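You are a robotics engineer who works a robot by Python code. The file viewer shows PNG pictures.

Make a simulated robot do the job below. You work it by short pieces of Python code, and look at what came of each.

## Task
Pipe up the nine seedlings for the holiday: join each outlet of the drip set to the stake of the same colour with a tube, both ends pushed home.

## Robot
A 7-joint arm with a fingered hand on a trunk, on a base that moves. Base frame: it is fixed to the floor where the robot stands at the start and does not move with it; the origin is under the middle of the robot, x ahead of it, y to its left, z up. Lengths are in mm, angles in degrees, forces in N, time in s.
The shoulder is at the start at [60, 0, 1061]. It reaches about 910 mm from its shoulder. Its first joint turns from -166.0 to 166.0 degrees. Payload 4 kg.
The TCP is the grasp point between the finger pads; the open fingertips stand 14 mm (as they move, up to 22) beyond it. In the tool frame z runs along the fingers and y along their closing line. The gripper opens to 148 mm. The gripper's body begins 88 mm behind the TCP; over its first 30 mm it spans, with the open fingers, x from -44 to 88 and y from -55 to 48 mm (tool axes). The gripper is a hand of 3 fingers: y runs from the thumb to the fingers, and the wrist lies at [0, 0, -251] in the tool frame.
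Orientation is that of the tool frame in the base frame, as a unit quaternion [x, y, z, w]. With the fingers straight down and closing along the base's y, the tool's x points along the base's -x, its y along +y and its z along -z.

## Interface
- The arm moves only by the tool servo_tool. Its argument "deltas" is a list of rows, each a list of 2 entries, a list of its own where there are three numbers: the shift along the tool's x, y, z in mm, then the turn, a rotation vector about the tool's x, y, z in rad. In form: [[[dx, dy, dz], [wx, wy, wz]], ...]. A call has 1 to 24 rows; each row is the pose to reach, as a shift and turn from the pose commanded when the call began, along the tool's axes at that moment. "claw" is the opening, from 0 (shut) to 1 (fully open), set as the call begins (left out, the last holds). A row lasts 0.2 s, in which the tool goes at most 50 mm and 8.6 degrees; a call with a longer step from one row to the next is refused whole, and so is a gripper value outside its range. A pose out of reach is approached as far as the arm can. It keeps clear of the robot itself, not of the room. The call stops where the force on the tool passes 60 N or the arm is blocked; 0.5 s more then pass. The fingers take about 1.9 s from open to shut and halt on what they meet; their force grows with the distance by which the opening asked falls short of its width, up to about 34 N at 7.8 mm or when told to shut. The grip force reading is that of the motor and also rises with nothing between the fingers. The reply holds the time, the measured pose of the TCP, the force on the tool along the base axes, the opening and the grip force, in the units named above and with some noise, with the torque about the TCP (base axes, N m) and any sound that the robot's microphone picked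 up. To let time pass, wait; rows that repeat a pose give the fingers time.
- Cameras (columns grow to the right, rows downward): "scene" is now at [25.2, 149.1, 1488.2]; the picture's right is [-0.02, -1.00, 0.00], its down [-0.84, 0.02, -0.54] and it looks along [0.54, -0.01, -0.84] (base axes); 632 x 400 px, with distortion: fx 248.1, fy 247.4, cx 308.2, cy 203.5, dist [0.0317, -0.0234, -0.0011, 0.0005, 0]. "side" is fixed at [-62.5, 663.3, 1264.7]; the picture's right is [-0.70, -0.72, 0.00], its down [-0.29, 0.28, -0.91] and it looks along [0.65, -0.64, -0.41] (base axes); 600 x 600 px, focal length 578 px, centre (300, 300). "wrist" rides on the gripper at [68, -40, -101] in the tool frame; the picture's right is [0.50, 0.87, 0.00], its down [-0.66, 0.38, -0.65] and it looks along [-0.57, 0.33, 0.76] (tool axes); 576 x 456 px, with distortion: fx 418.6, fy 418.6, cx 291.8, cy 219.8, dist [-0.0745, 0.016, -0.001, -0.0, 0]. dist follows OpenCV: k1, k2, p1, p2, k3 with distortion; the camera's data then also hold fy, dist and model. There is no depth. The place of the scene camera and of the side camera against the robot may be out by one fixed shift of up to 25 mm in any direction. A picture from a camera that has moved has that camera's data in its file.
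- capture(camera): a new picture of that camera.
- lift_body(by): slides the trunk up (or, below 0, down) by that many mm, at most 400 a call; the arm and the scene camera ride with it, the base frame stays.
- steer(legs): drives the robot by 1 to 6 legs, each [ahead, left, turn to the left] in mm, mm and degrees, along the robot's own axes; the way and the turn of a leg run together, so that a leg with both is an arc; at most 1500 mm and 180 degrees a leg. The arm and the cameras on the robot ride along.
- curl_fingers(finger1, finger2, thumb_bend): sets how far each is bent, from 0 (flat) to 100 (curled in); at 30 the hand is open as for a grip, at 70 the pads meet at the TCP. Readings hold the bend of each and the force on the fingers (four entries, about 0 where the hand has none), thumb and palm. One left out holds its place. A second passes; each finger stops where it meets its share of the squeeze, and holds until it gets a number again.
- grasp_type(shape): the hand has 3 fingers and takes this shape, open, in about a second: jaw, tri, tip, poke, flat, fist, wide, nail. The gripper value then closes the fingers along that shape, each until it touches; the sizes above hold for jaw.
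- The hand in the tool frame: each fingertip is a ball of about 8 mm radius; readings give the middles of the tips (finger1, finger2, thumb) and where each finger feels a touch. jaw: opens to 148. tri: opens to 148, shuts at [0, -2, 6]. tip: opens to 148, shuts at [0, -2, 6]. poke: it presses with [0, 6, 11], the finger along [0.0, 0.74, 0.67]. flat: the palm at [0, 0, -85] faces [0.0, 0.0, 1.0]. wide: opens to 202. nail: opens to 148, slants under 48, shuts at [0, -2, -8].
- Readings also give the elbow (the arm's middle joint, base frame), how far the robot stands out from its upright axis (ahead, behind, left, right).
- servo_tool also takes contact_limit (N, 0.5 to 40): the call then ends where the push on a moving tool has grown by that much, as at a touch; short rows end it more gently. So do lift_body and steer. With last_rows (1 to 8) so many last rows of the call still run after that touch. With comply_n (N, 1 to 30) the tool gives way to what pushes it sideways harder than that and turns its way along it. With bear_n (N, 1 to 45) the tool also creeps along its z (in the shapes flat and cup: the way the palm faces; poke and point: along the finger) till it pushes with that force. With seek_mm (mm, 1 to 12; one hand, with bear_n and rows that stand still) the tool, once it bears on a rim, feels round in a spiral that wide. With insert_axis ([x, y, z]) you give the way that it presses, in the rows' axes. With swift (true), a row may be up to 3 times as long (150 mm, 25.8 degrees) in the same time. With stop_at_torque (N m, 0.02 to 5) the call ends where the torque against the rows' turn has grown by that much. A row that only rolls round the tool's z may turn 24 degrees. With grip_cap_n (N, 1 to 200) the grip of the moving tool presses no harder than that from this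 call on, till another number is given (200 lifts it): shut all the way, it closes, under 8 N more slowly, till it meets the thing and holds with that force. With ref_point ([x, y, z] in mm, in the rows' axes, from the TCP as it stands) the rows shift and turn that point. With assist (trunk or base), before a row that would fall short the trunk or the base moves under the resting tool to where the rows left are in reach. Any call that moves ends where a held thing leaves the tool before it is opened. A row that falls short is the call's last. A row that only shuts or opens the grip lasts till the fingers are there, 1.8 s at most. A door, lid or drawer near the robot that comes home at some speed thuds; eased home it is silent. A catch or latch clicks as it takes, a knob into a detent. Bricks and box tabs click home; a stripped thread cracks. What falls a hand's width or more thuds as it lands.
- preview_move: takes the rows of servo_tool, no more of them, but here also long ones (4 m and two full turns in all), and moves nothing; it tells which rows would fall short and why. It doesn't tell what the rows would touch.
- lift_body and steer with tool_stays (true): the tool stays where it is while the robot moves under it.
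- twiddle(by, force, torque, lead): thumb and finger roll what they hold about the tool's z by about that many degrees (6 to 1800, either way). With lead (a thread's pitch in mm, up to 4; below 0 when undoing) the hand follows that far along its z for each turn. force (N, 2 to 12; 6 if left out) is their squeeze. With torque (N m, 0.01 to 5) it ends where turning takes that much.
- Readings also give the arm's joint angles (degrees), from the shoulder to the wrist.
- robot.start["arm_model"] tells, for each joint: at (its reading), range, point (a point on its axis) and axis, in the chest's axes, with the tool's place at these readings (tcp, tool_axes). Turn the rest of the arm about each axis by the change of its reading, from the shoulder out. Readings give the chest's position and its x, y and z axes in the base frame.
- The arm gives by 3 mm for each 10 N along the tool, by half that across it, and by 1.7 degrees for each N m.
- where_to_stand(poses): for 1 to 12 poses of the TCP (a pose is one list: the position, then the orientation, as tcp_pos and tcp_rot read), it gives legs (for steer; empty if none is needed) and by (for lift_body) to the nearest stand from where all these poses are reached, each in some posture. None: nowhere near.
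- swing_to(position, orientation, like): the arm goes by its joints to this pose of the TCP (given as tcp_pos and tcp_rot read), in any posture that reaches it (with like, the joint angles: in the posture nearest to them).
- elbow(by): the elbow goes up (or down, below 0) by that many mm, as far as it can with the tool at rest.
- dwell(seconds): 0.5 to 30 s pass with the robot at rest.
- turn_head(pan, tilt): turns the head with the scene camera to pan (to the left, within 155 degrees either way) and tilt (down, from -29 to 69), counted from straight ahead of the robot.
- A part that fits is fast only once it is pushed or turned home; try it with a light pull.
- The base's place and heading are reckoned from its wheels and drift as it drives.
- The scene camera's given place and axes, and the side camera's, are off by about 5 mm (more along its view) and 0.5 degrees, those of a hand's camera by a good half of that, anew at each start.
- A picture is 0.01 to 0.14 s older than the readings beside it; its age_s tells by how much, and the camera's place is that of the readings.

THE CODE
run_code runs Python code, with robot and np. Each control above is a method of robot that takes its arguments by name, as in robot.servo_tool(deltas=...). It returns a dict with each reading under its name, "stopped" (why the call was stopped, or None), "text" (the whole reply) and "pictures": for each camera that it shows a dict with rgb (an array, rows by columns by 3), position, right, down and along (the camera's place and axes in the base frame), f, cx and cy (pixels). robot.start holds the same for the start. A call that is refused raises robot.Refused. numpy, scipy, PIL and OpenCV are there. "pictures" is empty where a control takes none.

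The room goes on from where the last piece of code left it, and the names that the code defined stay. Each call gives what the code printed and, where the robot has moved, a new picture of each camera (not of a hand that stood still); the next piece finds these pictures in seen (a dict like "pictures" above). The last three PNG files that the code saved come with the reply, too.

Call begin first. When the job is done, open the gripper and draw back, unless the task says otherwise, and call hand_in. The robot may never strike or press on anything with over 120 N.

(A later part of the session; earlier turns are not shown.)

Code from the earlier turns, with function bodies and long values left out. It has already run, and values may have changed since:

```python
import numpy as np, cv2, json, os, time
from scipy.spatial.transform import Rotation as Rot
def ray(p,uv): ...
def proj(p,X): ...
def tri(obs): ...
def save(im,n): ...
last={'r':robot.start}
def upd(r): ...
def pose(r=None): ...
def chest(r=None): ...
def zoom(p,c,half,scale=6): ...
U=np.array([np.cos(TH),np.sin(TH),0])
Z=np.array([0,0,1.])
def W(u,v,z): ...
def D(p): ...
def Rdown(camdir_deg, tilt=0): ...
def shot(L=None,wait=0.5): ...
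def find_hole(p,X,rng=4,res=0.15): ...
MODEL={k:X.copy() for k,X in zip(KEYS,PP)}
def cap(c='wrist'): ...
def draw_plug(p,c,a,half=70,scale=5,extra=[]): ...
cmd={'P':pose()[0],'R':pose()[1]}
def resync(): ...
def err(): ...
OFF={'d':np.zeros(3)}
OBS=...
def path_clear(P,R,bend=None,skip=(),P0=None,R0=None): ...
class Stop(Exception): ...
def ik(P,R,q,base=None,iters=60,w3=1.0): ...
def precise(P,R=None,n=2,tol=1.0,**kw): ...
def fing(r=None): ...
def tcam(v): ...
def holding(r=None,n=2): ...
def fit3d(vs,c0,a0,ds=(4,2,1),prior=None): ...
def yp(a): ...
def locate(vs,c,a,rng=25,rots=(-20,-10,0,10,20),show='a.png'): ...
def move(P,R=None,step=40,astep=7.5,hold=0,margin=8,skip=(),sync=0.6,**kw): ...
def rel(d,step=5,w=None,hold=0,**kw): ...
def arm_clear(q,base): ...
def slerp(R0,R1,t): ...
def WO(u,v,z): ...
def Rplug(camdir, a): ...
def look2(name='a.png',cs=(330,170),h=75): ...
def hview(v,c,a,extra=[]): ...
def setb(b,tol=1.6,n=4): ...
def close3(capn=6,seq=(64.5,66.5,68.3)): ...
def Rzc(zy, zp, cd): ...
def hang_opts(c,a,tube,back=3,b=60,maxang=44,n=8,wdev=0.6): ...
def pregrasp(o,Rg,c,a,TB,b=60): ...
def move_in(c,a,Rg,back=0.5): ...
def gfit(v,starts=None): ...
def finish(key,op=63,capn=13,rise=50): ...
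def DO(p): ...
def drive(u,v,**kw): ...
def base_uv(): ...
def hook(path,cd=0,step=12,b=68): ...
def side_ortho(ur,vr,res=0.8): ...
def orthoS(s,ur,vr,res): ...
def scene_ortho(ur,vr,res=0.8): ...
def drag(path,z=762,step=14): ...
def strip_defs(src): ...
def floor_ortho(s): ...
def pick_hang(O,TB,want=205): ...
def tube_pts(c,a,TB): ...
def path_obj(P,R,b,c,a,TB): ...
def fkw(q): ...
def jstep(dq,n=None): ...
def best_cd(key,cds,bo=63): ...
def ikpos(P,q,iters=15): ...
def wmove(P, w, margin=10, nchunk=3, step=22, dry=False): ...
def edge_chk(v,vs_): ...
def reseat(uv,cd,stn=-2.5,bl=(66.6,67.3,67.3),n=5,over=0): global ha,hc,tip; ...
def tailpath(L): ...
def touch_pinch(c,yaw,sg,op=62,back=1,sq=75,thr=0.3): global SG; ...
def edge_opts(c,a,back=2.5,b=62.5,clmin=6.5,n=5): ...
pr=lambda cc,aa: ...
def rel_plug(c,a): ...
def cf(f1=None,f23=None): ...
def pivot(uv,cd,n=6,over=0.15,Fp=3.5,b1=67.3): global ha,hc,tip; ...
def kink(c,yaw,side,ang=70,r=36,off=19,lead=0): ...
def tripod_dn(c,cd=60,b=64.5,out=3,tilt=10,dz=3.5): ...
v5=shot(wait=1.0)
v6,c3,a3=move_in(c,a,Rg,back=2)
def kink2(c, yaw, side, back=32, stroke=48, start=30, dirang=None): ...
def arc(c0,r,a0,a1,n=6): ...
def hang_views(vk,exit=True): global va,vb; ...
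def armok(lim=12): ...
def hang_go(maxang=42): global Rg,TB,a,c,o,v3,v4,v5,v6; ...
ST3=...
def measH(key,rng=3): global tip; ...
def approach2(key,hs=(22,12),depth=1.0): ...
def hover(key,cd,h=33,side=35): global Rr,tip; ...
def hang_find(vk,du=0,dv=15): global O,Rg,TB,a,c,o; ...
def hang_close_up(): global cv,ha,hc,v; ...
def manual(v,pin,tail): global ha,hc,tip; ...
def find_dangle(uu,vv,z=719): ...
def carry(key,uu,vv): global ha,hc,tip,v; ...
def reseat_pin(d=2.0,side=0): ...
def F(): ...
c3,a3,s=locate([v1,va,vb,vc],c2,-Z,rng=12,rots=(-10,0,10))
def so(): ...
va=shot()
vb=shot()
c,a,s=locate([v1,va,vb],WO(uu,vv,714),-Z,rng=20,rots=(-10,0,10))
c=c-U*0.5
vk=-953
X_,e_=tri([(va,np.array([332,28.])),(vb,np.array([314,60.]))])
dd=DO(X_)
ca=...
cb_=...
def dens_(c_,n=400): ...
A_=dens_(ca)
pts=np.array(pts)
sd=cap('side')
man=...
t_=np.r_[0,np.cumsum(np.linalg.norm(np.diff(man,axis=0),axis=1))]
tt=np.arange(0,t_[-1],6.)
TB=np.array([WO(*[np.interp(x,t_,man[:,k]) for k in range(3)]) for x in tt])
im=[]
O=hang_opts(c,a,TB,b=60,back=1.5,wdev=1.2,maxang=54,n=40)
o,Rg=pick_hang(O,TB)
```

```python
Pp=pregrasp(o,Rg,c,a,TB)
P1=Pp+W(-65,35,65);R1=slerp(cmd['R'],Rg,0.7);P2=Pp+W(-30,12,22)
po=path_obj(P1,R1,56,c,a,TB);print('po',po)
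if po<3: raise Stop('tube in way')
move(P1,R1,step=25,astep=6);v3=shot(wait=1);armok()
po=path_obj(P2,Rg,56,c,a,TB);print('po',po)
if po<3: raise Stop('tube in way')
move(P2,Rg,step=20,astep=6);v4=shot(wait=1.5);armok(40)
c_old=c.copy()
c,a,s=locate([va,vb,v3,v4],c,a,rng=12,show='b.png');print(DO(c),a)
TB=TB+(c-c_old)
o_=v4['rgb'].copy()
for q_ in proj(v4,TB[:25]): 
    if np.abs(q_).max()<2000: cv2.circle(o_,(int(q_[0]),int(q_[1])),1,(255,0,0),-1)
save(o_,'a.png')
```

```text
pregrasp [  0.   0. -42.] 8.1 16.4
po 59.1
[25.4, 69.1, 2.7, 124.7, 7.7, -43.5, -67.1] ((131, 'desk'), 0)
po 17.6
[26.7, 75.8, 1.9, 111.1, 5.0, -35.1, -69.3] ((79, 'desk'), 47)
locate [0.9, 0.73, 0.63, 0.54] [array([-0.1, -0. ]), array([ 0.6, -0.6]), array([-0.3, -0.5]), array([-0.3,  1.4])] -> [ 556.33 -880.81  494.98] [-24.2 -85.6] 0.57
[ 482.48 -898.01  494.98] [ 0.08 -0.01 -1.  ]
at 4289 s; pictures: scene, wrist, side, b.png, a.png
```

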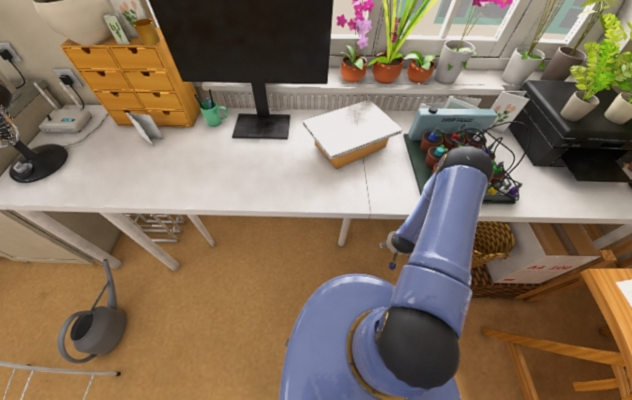

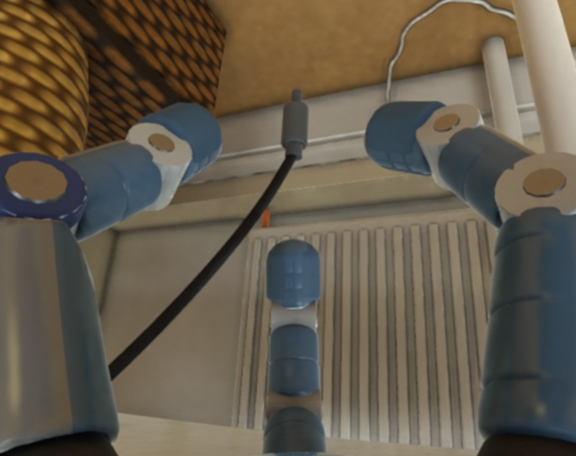

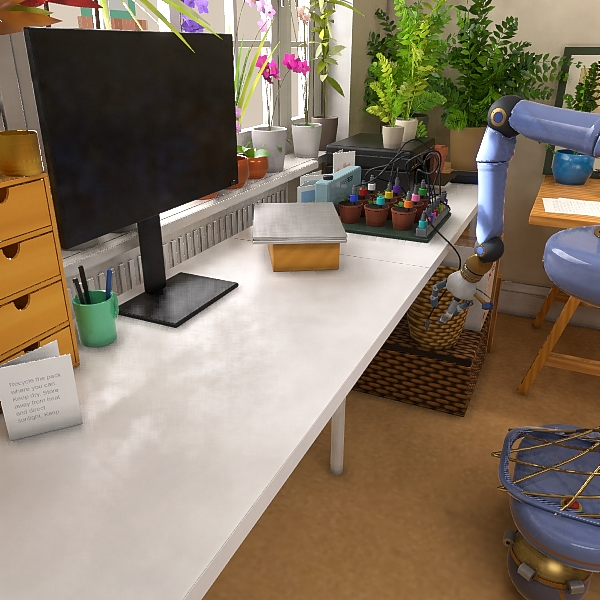

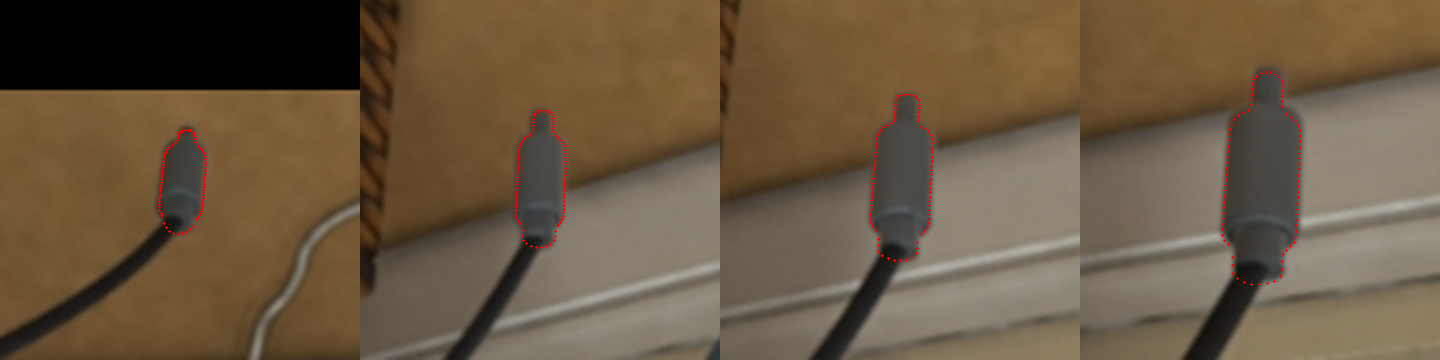

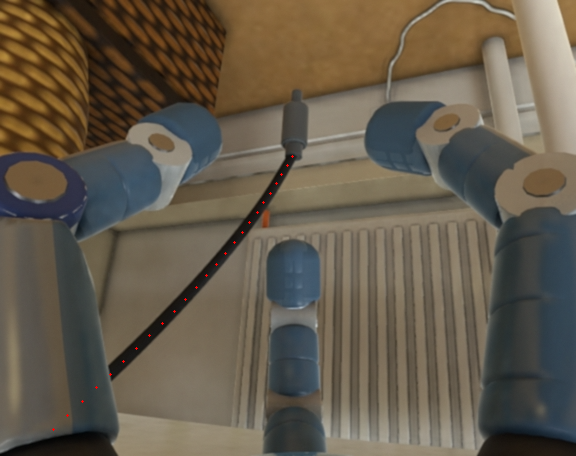

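```python
Rs=Rot.from_rotvec(Z*np.radians(-28))*Rg;Ps=c+Rot.from_rotvec(Z*np.radians(-28)).apply(P2-c)
po=path_obj(Ps,Rs,56,c,a,TB);print('po',po,path_clear(Ps,Rs))
move(Ps,Rs,step=20,astep=6);v4b=shot(wait=1.0);armok(30)
move(P2,Rg,step=20,astep=6)
c_old=c.copy()
c,a,s=locate([va,v4,v4b],c,a,rng=10,show='b.png');print(DO(c),a);TB=TB+(c-c_old)
O=hang_opts(c,a,TB,b=60,back=1.5,wdev=1.2,maxang=36,n=10);o,Rg=pick_hang(O,TB);Pp=pregrasp(o,Rg,c,a,TB)
po=path_obj(Pp,Rg,56,c,a,TB);print('po',po,path_clear(Pp,Rg))
if po<2 or (cmd['R'].inv()*Rg).magnitude()>0.6: raise Stop('check')
setb([60]*3);precise(Pp,Rg,step=15);v5=shot(wait=1.0);armok(25)
c,a,s=fit3d([v4,v4b,v5],c,a,ds=(2,1));print(DO(c),yp(a),s)
v6,c3,a3=move_in(c,a,Rg,back=2);armok(5)
save(np.hstack([draw_plug(v5,c,a,60,4),draw_plug(v6,c3,a3,60,4)]),'a.png')
```

```text
po 18.4 (-3.9, 'desk', 'palm')
Traceback (most recent call last):
  File "code467", line 3, in <module>
    move(Ps,Rs,step=20,astep=6);v4b=shot(wait=1.0);armok(30)
    ~~~~^^^^^^^^^^^^^^^^^^^^^^^
  File "code51", line 28, in move
    if c[0]<margin and c[0]<clearance(cmd['P'],cmd['R'],skip=skip)[0]-0.5: raise Stop('clearance %s'%(c,))
                                                                           ^^^^^^^^^^^^^^^^^^^^^^^^^^^^^^^
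Stop: clearance (-3.9, 'desk', 'palm')
at 4289 s; pictures: none, as the robot has not moved
```

```python
print(OBS['desk'],OBS['trestle'])
for ang in (-22,-16,-10):
  for bk in (0,25):
    Q_=Rot.from_rotvec(Z*np.radians(ang));Rs=Q_*Rg;Ps=c+Q_.apply(P2-c)-U*bk
    q_,e_=ik(Ps,Rs,last['r']['joint angles'],iters=40)
    print(ang,bk,path_obj(Ps,Rs,56,c,a,TB),path_clear(Ps,Rs),arm_clear(q_,chest()),np.round(q_))
```

```text
{'c': array([ 775.5, -640. ,  718.5]), 'h': array([ 324.5, 1360. ,   16.5]), 'yaw': np.float64(0.0)} {'c': array([ -310. , -1622.5,   380. ]), 'h': array([590. , 277.5, 380. ]), 'yaw': np.float64(0.0)}
-22 0 18.4 (3.6, 'desk', 'palm') ((43, 'desk'), 68) [ 14.  76.  -0. 107.  34. -31. -63.]
-22 25 18.4 (25.6, 'desk', 'palm') ((65, 'desk'), 48) [ 16.  76.   1. 112.  30. -35. -60.]
-16 0 18.4 (10.9, 'desk', 'palm') ((54, 'desk'), 60) [ 17.  76.   0. 109.  25. -32. -63.]
-16 25 18.4 (29.3, 'desk', 'palm') ((77, 'desk'), 39) [ 19.  76.   1. 113.  22. -37. -61.]
-10 0 18.4 (17.7, 'desk', 'palm') ((65, 'desk'), 54) [ 20.  76.   0. 110.  17. -34. -64.]
-10 25 18.4 (34.3, 'desk', 'palm') ((88, 'desk'), 32) [ 22.  76.   0. 114.  14. -38. -63.]
at 4289 s; pictures: none, as the robot has not moved
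```

```python
Q_=Rot.from_rotvec(Z*np.radians(-22));Rs=Q_*Rg;Ps=c+Q_.apply(P2-c)-U*25
move(Ps,Rs,step=20,astep=6);v4b=shot(wait=1.0);armok(30)
move(P2,Rg,step=20,astep=6)
c_old=c.copy()
c,a,s=locate([va,v4,v4b],c,a,rng=10,show='b.png');print(DO(c),a);TB=TB+(c-c_old)
O=hang_opts(c,a,TB,b=60,back=1.5,wdev=1.2,maxang=36,n=10);o,Rg=pick_hang(O,TB);Pp=pregrasp(o,Rg,c,a,TB)
po=path_obj(Pp,Rg,56,c,a,TB);print('po',po,path_clear(Pp,Rg))
if po<2 or (cmd['R'].inv()*Rg).magnitude()>0.6: raise Stop('check')
setb([60]*3);precise(Pp,Rg,step=15);v5=shot(wait=1.0);armok(25)
c,a,s=fit3d([v4,v4b,v5],c,a,ds=(2,1));print(DO(c),yp(a),s)
v6,c3,a3=move_in(c,a,Rg,back=2);armok(5)
save(np.hstack([draw_plug(v5,c,a,60,4),draw_plug(v6,c3,a3,60,4)]),'a.png')
```

```text
[18.7, 75.4, 3.1, 112.0, 30.9, -36.3, -63.8] ((66, 'desk'), 47)
locate [0.91, 0.55, 0.71] [array([ 0. , -0.5]), array([-0.6,  1.4]), array([ 0.7, -0.7])] -> [ 555.83 -880.67  495.37] [-24.6 -86.3] 0.56
[ 481.98 -897.87  495.37] [ 0.06 -0.01 -1.  ]
pick 17.8 (18.7, 254.6, 7.2, 24.0, array([-20.5, -62.3])) gap 201 [ 28.  86.   1.  91.  -6. -25. -60.] 0.0 (18.7, 'desk', 'cuff') ((29, 'desk'), 83) [ 0.35 -0.21  0.91]
pregrasp [  0.   0. -42.] 7.3 18.4
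po 10.6 (18.4, 'desk', 'palm')
[31.7, 79.4, 4.0, 101.6, -2.4, -28.2, -67.5] ((50, 'desk'), 74)
[ 480.68 -896.86  496.95] [-26.5 -84.2] 0.5464282631874084
off [ 0.84  0.86 -0.33] axis [ 0.33 -0.2   0.92] 0.66 None
[32.0, 84.5, 4.6, 94.0, -2.5, -25.6, -68.7] ((32, 'desk'), 81)
at 4299 s; pictures: scene, wrist, side, b.png, a.png
```

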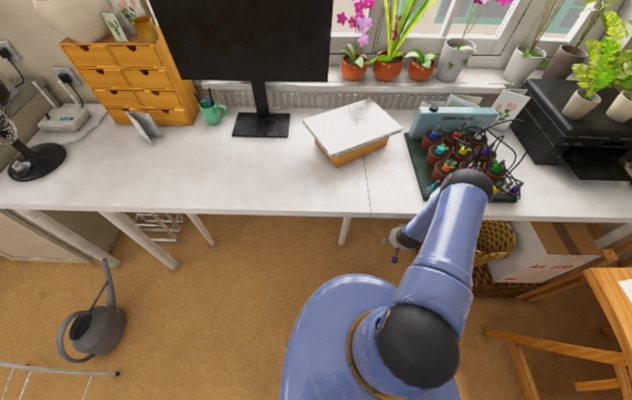

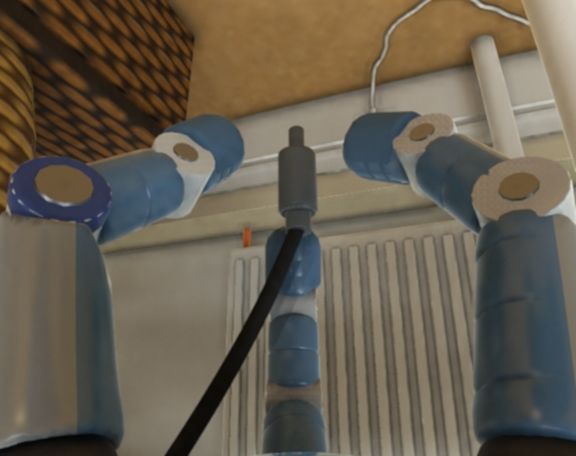

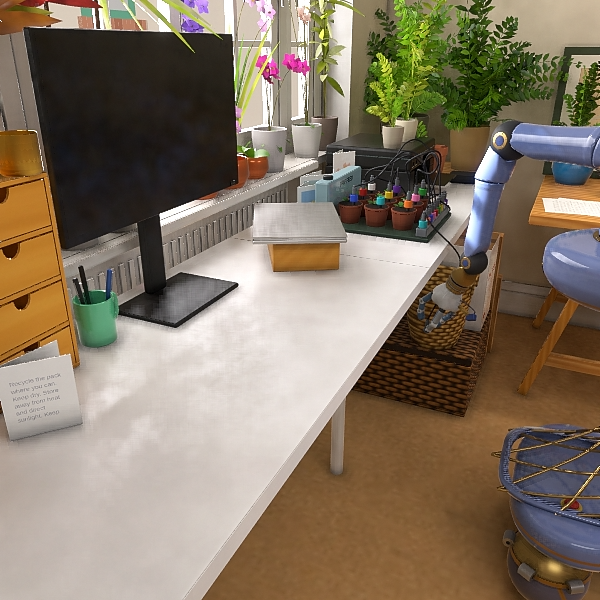

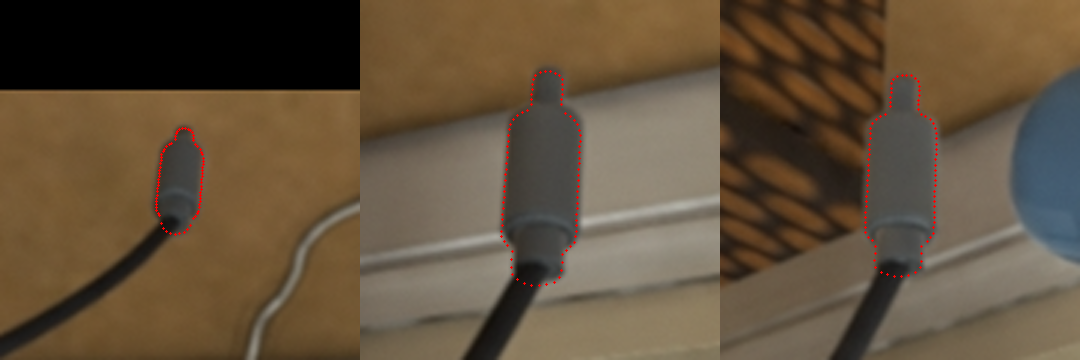

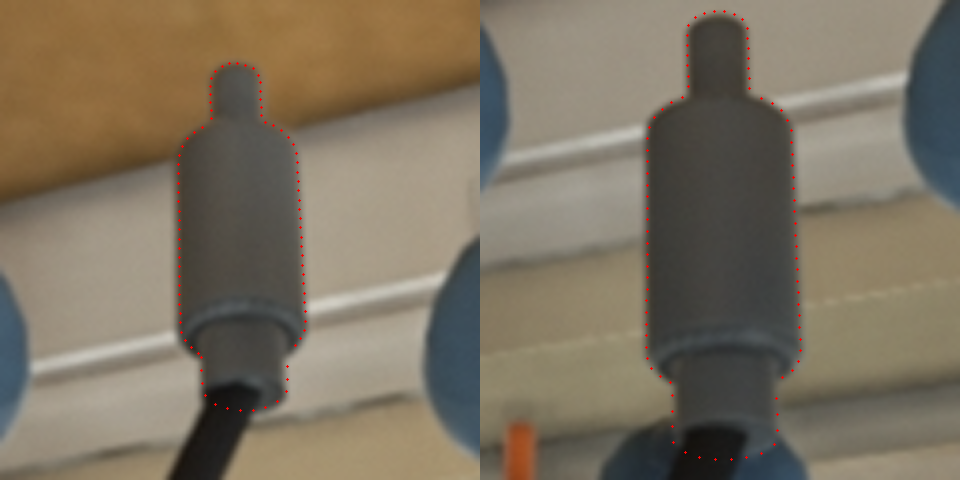

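```python
close3();v=shot()
hc,ha,s=gfit(v,ST3);im0=draw_plug(tcam(v),hc,ha,60,4);save(im0,'a.png')
if not holding(n=3) or ha[2]<0.9: raise Stop('grip')
cv=DO(c)[1]
move(WO(405,cv,570),cmd['R'],step=15)
move(WO(375,cv+5,620),slerp(cmd['R'],Rzc(-28,-66,-10),0.6),step=15,astep=5);fing()
wmove(WO(370,cv+10,800),[0,20,-55]);fing()
move(WO(400,cv+15,900),Rdown(-30),step=20)
if abs(last['r']['joint angles'][2])>22: upd(robot.elbow(by=150));resync()
print(last['r']['joint angles'])
v=shot();hc,ha,s=gfit(v,[(hc,ha)]+ST3[:2]);save(np.hstack([im0,draw_plug(tcam(v),hc,ha,60,4)]),'a.png');look2('b.png')
```

```text
bend [67.0, 68.0, 67.0] tips [[11.9, 6.4, 6.6], [-9.9, 4.3, 7.2], [0.0, -12.7, 6.9]] touch [[6.7, 2.7, 7.4], [-5.0, 3.0, 5.1], [0.3, -6.5, 7.7]] ff [4.4, 3.9, 0.1, 0.0, 3.9, 0.0] F [-0.5, -0.1, -0.9] gf 4.0
hc [ 1.6  -0.45  8.35] ha [0.02 0.02 1.  ] tilt 2 s 0.32 stations [-1.4 -2.  -1.7] d [12.4 12.6 12.3]
  bend [67.0, 68.0, 67.0] tips [[11.7, 5.8, 7.5], [-10.3, 6.3, 6.4], [0.0, -12.7, 6.9]] touch [[7.1, 2.6, 6.2], [-4.6, 2.8, 4.2], [1.0, -6.8, 7.4]] ff [4.8, 3.1, 0.0, 0.0, 4.8, 0.0] F [0.3, -0.4, -0.7] gf 4.0
[34.8, 49.8, 2.0, 128.3, -3.7, -16.3, -68.1] [ 373. -890.  682.] [-24.9 -71.6] None
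[34.1, 39.1, 2.2, 127.1, 0.0, 2.0, -63.5] [ 370. -890.  739.] [-25.7 -78.1] None
[32.7, 30.3, 0.8, 123.3, 3.1, 20.7, -57.7] [ 370. -887.  802.] [-17.2 -84. ] None
  bend [67.0, 68.0, 67.0] tips [[11.2, 6.6, 7.2], [-9.8, 4.0, 6.2], [0.0, -12.7, 6.9]] touch [[6.3, 2.7, 6.6], [-5.2, 2.0, 4.8], [0.9, -7.0, 7.3]] ff [5.4, 4.6, 0.0, 0.0, 4.3, 0.0] F [0.7, 0.3, -0.4] gf 4.3
[28.6, 23.4, 0.6, 110.3, -0.9, 46.1, -57.1]
hc [ 1.05 -1.92  9.27] ha [ 0.08 -0.09  0.99] tilt 7 s 0.48 stations [-2.5 -4.4 -1.5] d [13.  11.9 11. ]
at 4314 s; pictures: scene, wrist, side, a.png, b.png
```

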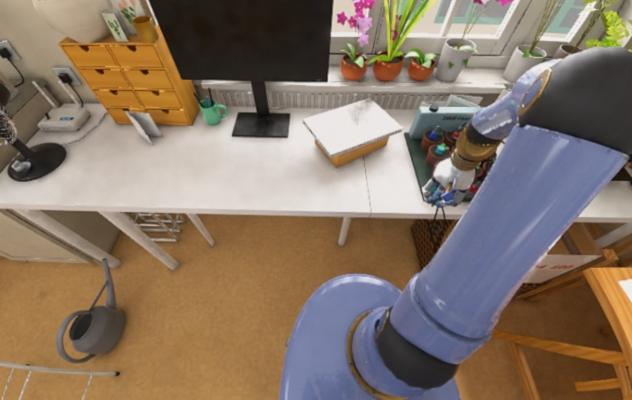

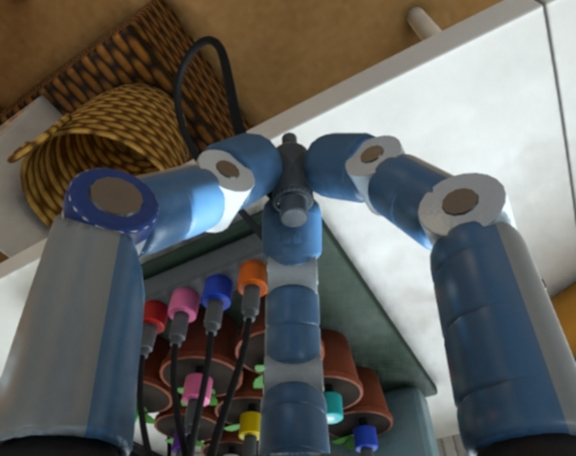

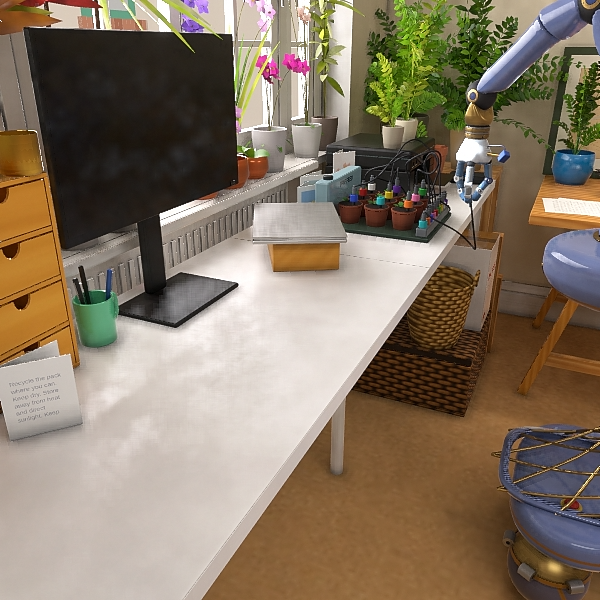

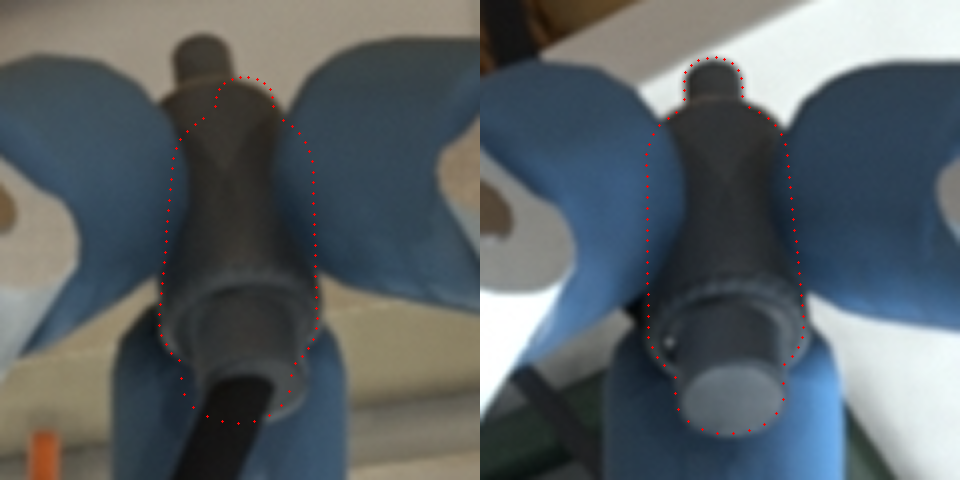

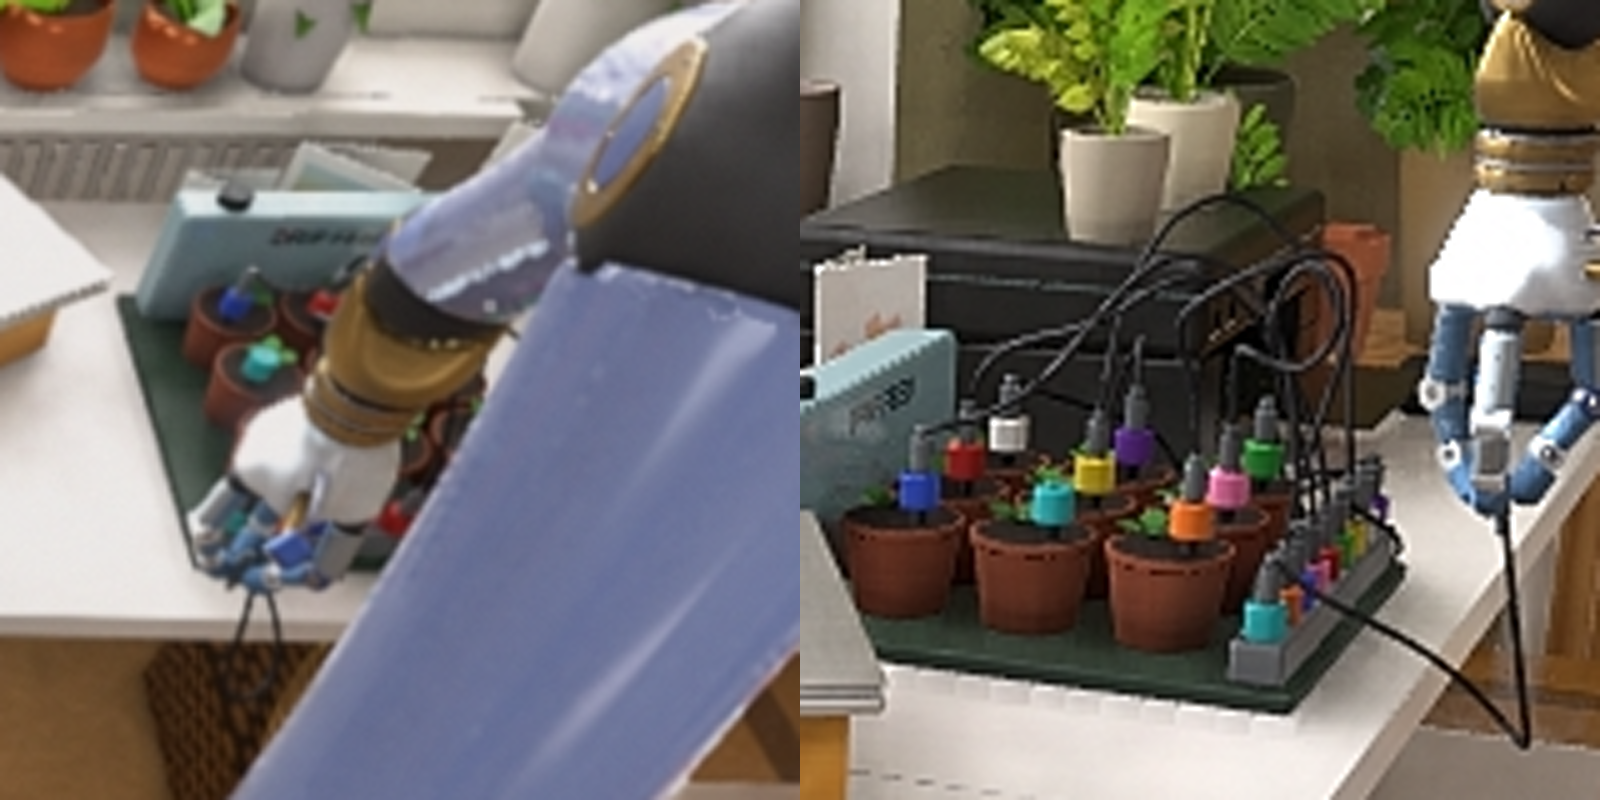

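```python
key='s_cyan'
drive(70,-790,tool_stays=True);print(base_uv(),DO(pose()[0]));fing()
move(WO(460,-865,970),Rplug(-60,ha),step=12,contact_limit=4);print(last['r']['stopped'],F(),DO(pose()[0]));fing()
move(WO(560,-860,990),Rplug(-100,ha),step=12,contact_limit=4);print(last['r']['stopped'],F(),DO(pose()[0]));fing()
v=shot(wait=0.5);look2('b.png');print(last['r']['joint angles'])
```

```text
base [ 139.23 -772.03] 14.7 None
[  65.38 -789.23] [ 400.04 -877.87  898.8 ]
  bend [68.0, 68.0, 67.0] tips [[10.5, 5.8, 5.9], [-9.8, 4.0, 6.2], [0.0, -12.7, 6.9]] touch [[6.2, 2.6, 6.5], [-4.7, 2.6, 4.8], [0.6, -8.1, 5.9]] ff [5.1, 4.5, 0.0, 0.1, 4.2, 0.0] F [-0.7, -0.7, 0.0] gf 4.1
None [-0.1 -0.2 -0.6] [ 459.26 -863.28  969.6 ]
  bend [68.0, 68.0, 67.0] tips [[10.5, 5.8, 5.9], [-9.8, 4.0, 6.2], [0.0, -12.7, 6.9]] touch [[5.8, 2.0, 5.8], [-5.5, 2.3, 5.9], [1.3, -7.3, 5.7]] ff [5.0, 4.6, 0.0, 0.1, 4.2, 0.0] F [0.0, -0.2, -0.6] gf 3.9
None [ 0.1  0.7 -0.9] [ 559.76 -859.58  990.2 ]
  bend [68.0, 68.0, 67.0] tips [[10.5, 5.8, 5.9], [-9.8, 4.0, 6.2], [0.0, -12.7, 6.9]] touch [[5.4, 3.2, 5.8], [-4.1, 2.3, 4.9], [0.7, -8.3, 6.3]] ff [5.0, 4.5, 0.1, 0.0, 4.2, 0.0] F [-0.1, 0.7, -0.9] gf 4.5
[9.2, 16.8, 3.8, 102.2, -9.1, 59.8, 38.9]
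at 4327 s; pictures: scene, wrist, side, b.png
```

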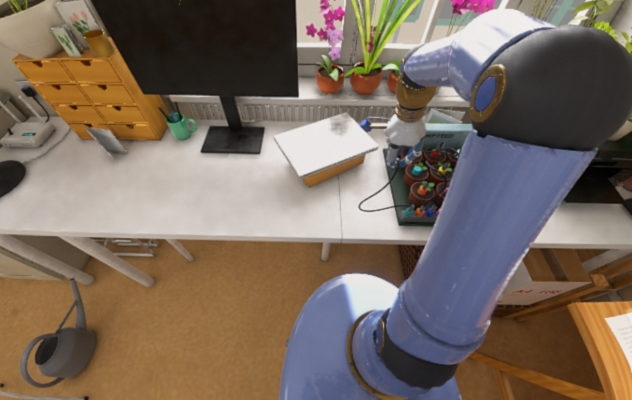

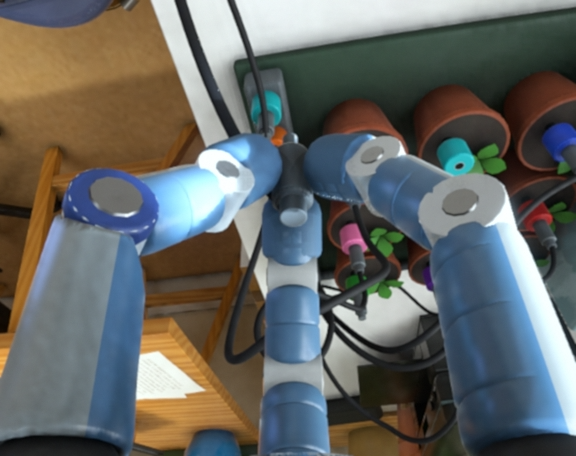

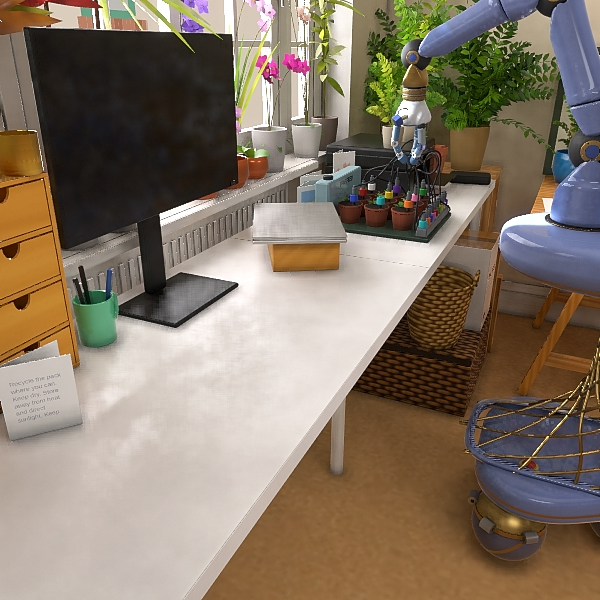

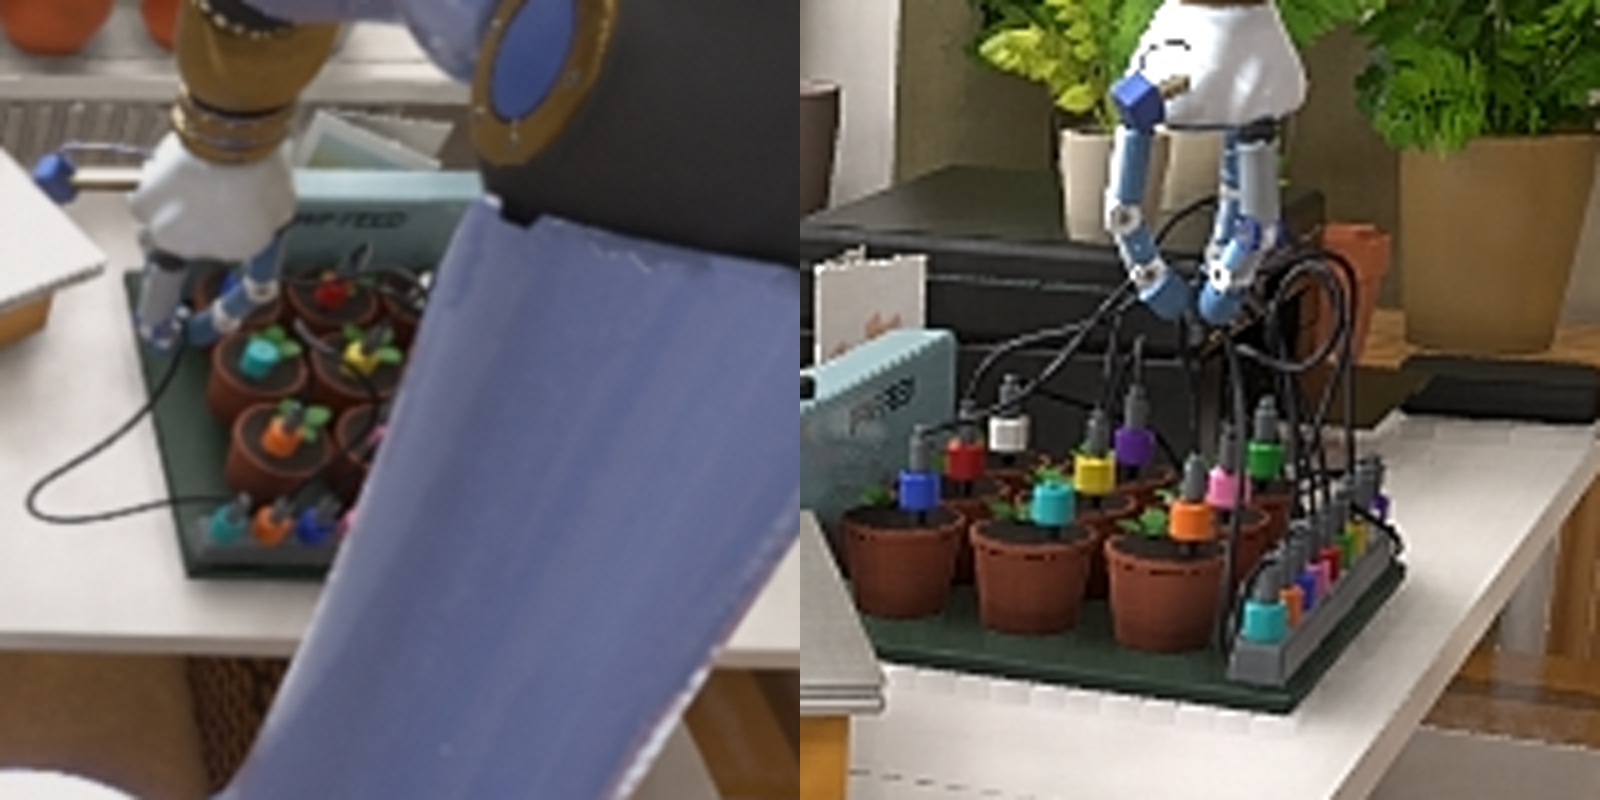

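```python
best_cd(key,range(-186,-125,10))
move(WO(640,-905,980),Rplug(-140,ha),step=12,contact_limit=4);print(last['r']['stopped'],F(),DO(pose()[0]));fing()
move(WO(672,-970,930),Rplug(-160,ha),step=10,contact_limit=4);print(last['r']['stopped'],F(),DO(pose()[0]));fing()
v=shot(wait=1)
Xn,s=find_hole(v,MODEL[key]+OFF['d'],12);print(key,D(Xn-MODEL[key]),s,D(OFF['d']))
hc2,ha2,s=gfit(v,[(hc,ha)]);save(hview(v,hc2,ha2),'a.png')
look2('b.png')
```

```text
-186 [(32.0, 'pots', 'f2_2'), (46.6, 's_yellow', 'f0_1')] (31.3, 'pots', 'f2_2') [ 16.   3.  73. 105.] 0.0
-176 [(32.0, 'pots', 'f2_2'), (46.1, 's_orange', 'f1_1')] (31.3, 'pots', 'f2_2') [16.  1. 72. 96.] 0.0
-166 [(32.0, 'pots', 'f2_2'), (46.4, 's_orange', 'f1_1')] (31.3, 'pots', 'f2_2') [16. -1. 70. 88.] 0.0
-156 [(32.0, 'pots', 'f2_2'), (41.8, 's_blue', 'f0_1')] (31.3, 'pots', 'f2_2') [16. -3. 68. 79.] 0.0
-146 [(32.0, 'pots', 'f2_2'), (38.0, 's_blue', 'f0_0')] (31.3, 'pots', 'f2_2') [16. -4. 66. 70.] 0.0
-136 [(32.0, 'pots', 'f2_2'), (35.9, 's_blue', 'f0_0')] (31.3, 'pots', 'f2_2') [16. -5. 64. 61.] 0.0
-126 [(32.0, 'pots', 'f2_2'), (35.8, 's_blue', 'f0_0')] (31.3, 'pots', 'f2_2') [17. -6. 61. 51.] 0.0
None [-0.5  0.  -1. ] [ 637.25 -905.58  979.3 ]
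  bend [68.0, 68.0, 67.0] tips [[9.9, 7.2, 6.1], [-9.8, 4.0, 6.2], [0.0, -12.7, 6.9]] touch [[5.7, 2.3, 5.9], [-5.0, 1.9, 5.8], [1.1, -8.0, 5.9]] ff [5.1, 4.6, 0.0, 0.0, 4.3, 0.0] F [-0.5, -0.1, -1.0] gf 4.0
None [ 0.  -0.2 -0.7] [ 673.73 -970.83  929.  ]
  bend [68.0, 68.0, 67.0] tips [[9.9, 7.2, 6.1], [-9.8, 4.0, 6.2], [0.0, -12.7, 6.9]] touch [[6.9, 3.3, 6.0], [-5.3, 1.9, 5.2], [0.7, -8.1, 5.4]] ff [5.0, 4.5, 0.0, 0.1, 4.3, 0.0] F [0.1, -0.2, -0.7] gf 4.5
s_cyan [69.8 11.2  0. ] 330.74246 [73.85 17.2   0.  ]
hc [ 1.06 -1.79  9.5 ] ha [ 0.08 -0.08  0.99] tilt 7 s 0.38 stations [-3.3 -4.6 -1.8] d [12.6 11.9 11.1]
at 4337 s; pictures: scene, wrist, side, a.png, b.png
```

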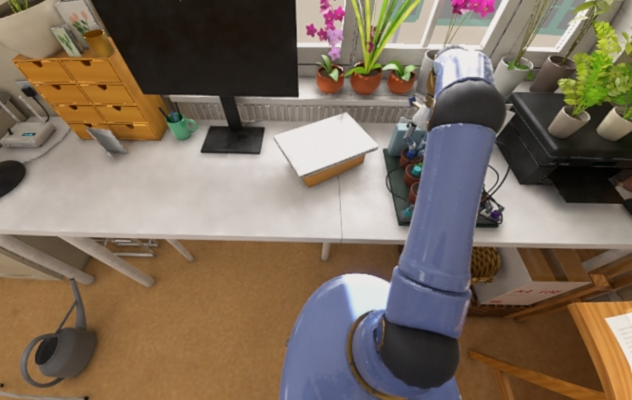

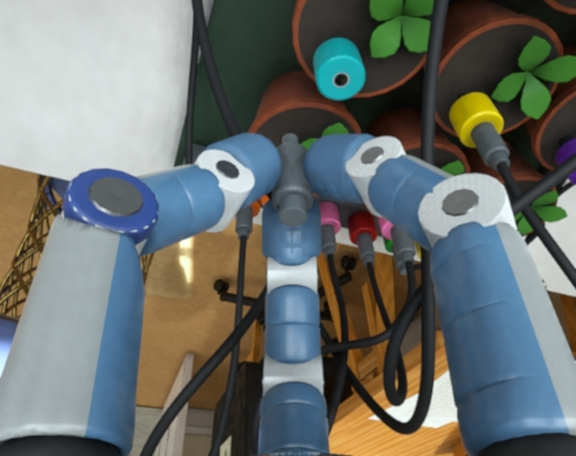

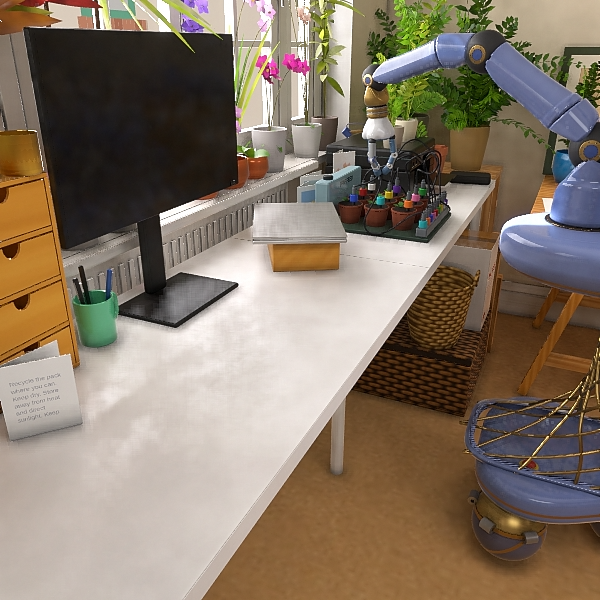

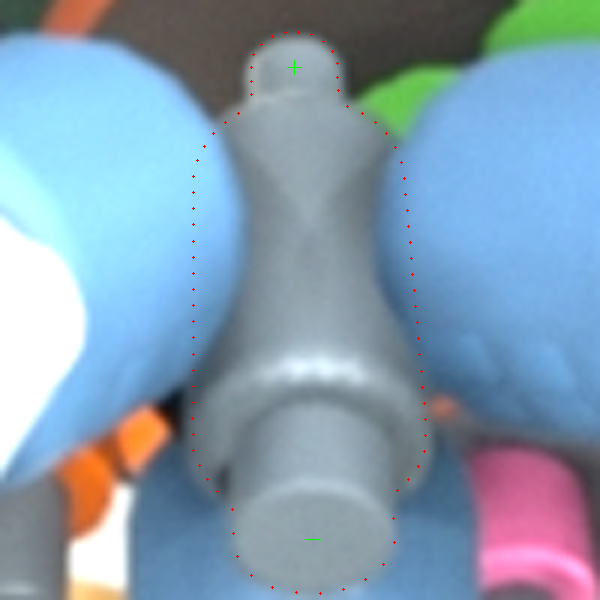

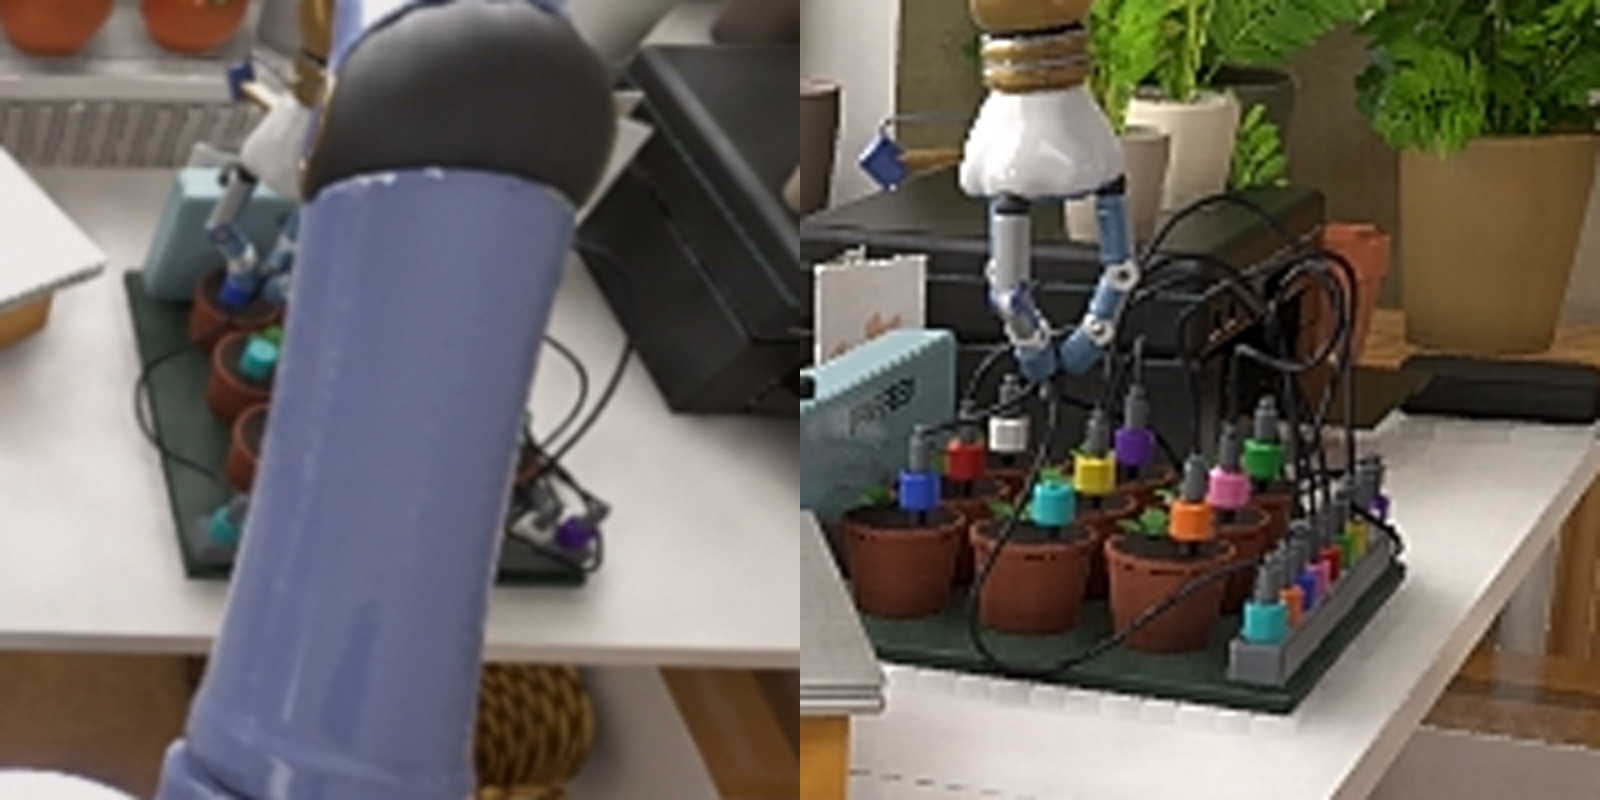

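```python
OFF['d']=np.r_[(Xn-MODEL[key])[:2],0]
hc,ha=hc2,ha2
hover(key,-160,h=33,side=0)
approach2(key)
```

```text
[0.6, -0.5, -0.8]
  pin-hole [ 0.13  0.88 34.09] tilt [0.2 0.2] hole 302 pin 0.78 [0.04, 0.13, 0.01]
  pin-hole [-0.35 -0.63 19.6 ] tilt [ 0.  -0.3] hole 343 pin 0.76 [-0.04, -0.06, 0.32]
  pin-hole [ 0.86  0.84 13.81] tilt [0.  0.3] hole 320 pin 0.19 [-0.16, 0.42, 0.3]
e [1.22 0.23 3.11] want [2.7  1.06 4.  ]
ray None -0.4
depth -2.0 touch [0.41, 0.74, 1.02]
  bend [68.0, 68.0, 67.0] tips [[10.1, 5.9, 5.5], [-9.9, 5.1, 5.5], [0.0, -12.7, 6.9]] touch [[6.5, 2.8, 6.5], [-4.3, 2.9, 6.3], [1.4, -7.5, 6.6]] ff [5.4, 4.1, 0.0, 0.0, 5.0, 0.0] F [0.8, 1.3, 0.8] gf 4.3
at 4348 s; pictures: scene, wrist, side, a.png
```

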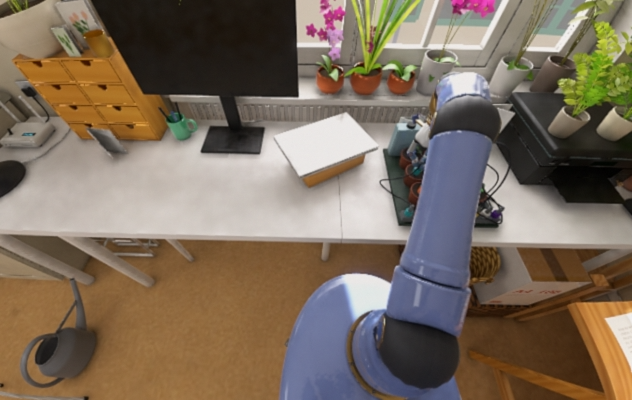

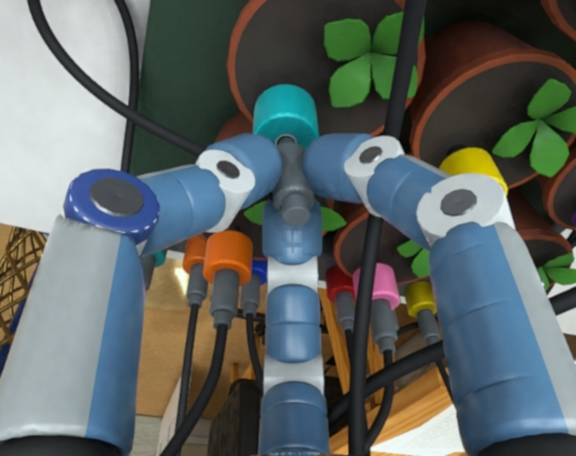

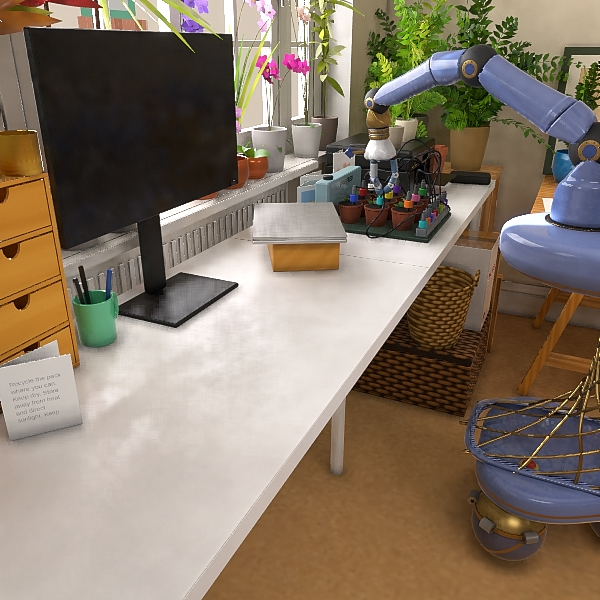

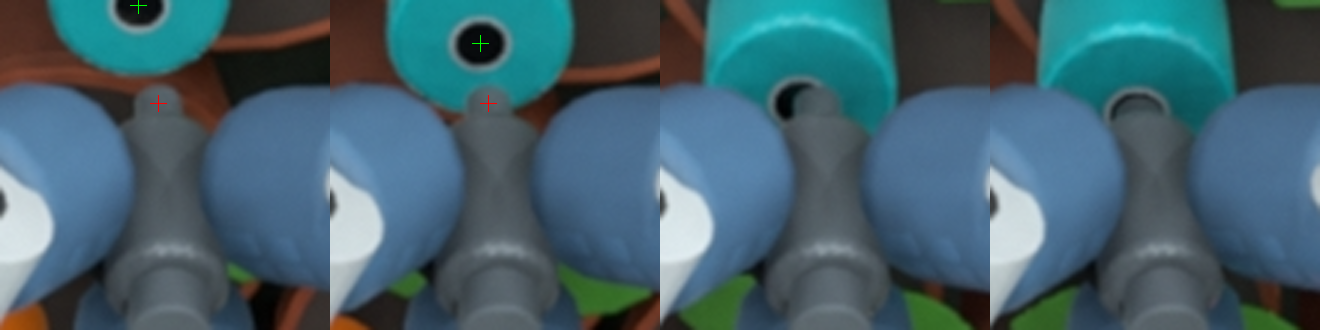

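```python
Fm=np.array(last['r']['mean force']);sh=np.r_[Fm[:2],0];sh=sh/np.linalg.norm(sh)*0.7
r=rel(sh,step=1,hold=2);print(r['mean force'])
finish(key,op=63,rise=30)
```

```text
[-0.47, 0.19, 1.45]
2.0 dz -0.7 F [-0.1  0.9  4. ] [12.2, 10.9] 12.0 [68.0, 69.0, 67.0]  
3.5 dz 1.9 F [-0.3  0.5  4.4] [12.3, 11.4] 12.3 [68.0, 69.0, 67.0]  
5.0 dz 2.2 F [-0.4  0.8  6.5] [12.7, 11.7] 12.6 [68.0, 69.0, 67.0]  
6.5 dz 2.4 F [0.1 0.3 7.4] [12.8, 11.8] 12.6 [68.0, 69.0, 67.0]  
8.0 dz 2.6 F [-1.7  0.7  9.1] [12.8, 12.5] 13.7 [68.0, 69.0, 67.0]  
9.5 dz 4.5 F [-1.2  0.8 10.9] [13.3, 13.2] 13.4 [68.0, 69.0, 67.0]  
11.0 dz 6.5 F [-0.6  0.4  9.1] [13.4, 13.0] 13.2 [68.0, 69.0, 67.0]  
  >> ['heard: snap']
12.5 dz 8.0 F [0.8 0.5 8.3] [13.7, 12.5] 13.4 [68.0, 69.0, 67.0] SNAP 
14.0 dz 8.4 F [-1.1  0.8 11.5] [13.6, 13.0] 13.6 [68.0, 69.0, 67.0] SNAP 
15.5 dz 8.8 F [-0.8  0.5 13.7] [14.2, 13.6] 14.1 [69.0, 69.0, 67.0] SNAP 
F [1.09, 0.53, 1.7]
rise None
at 4362 s; pictures: scene, wrist, side, a.png
```

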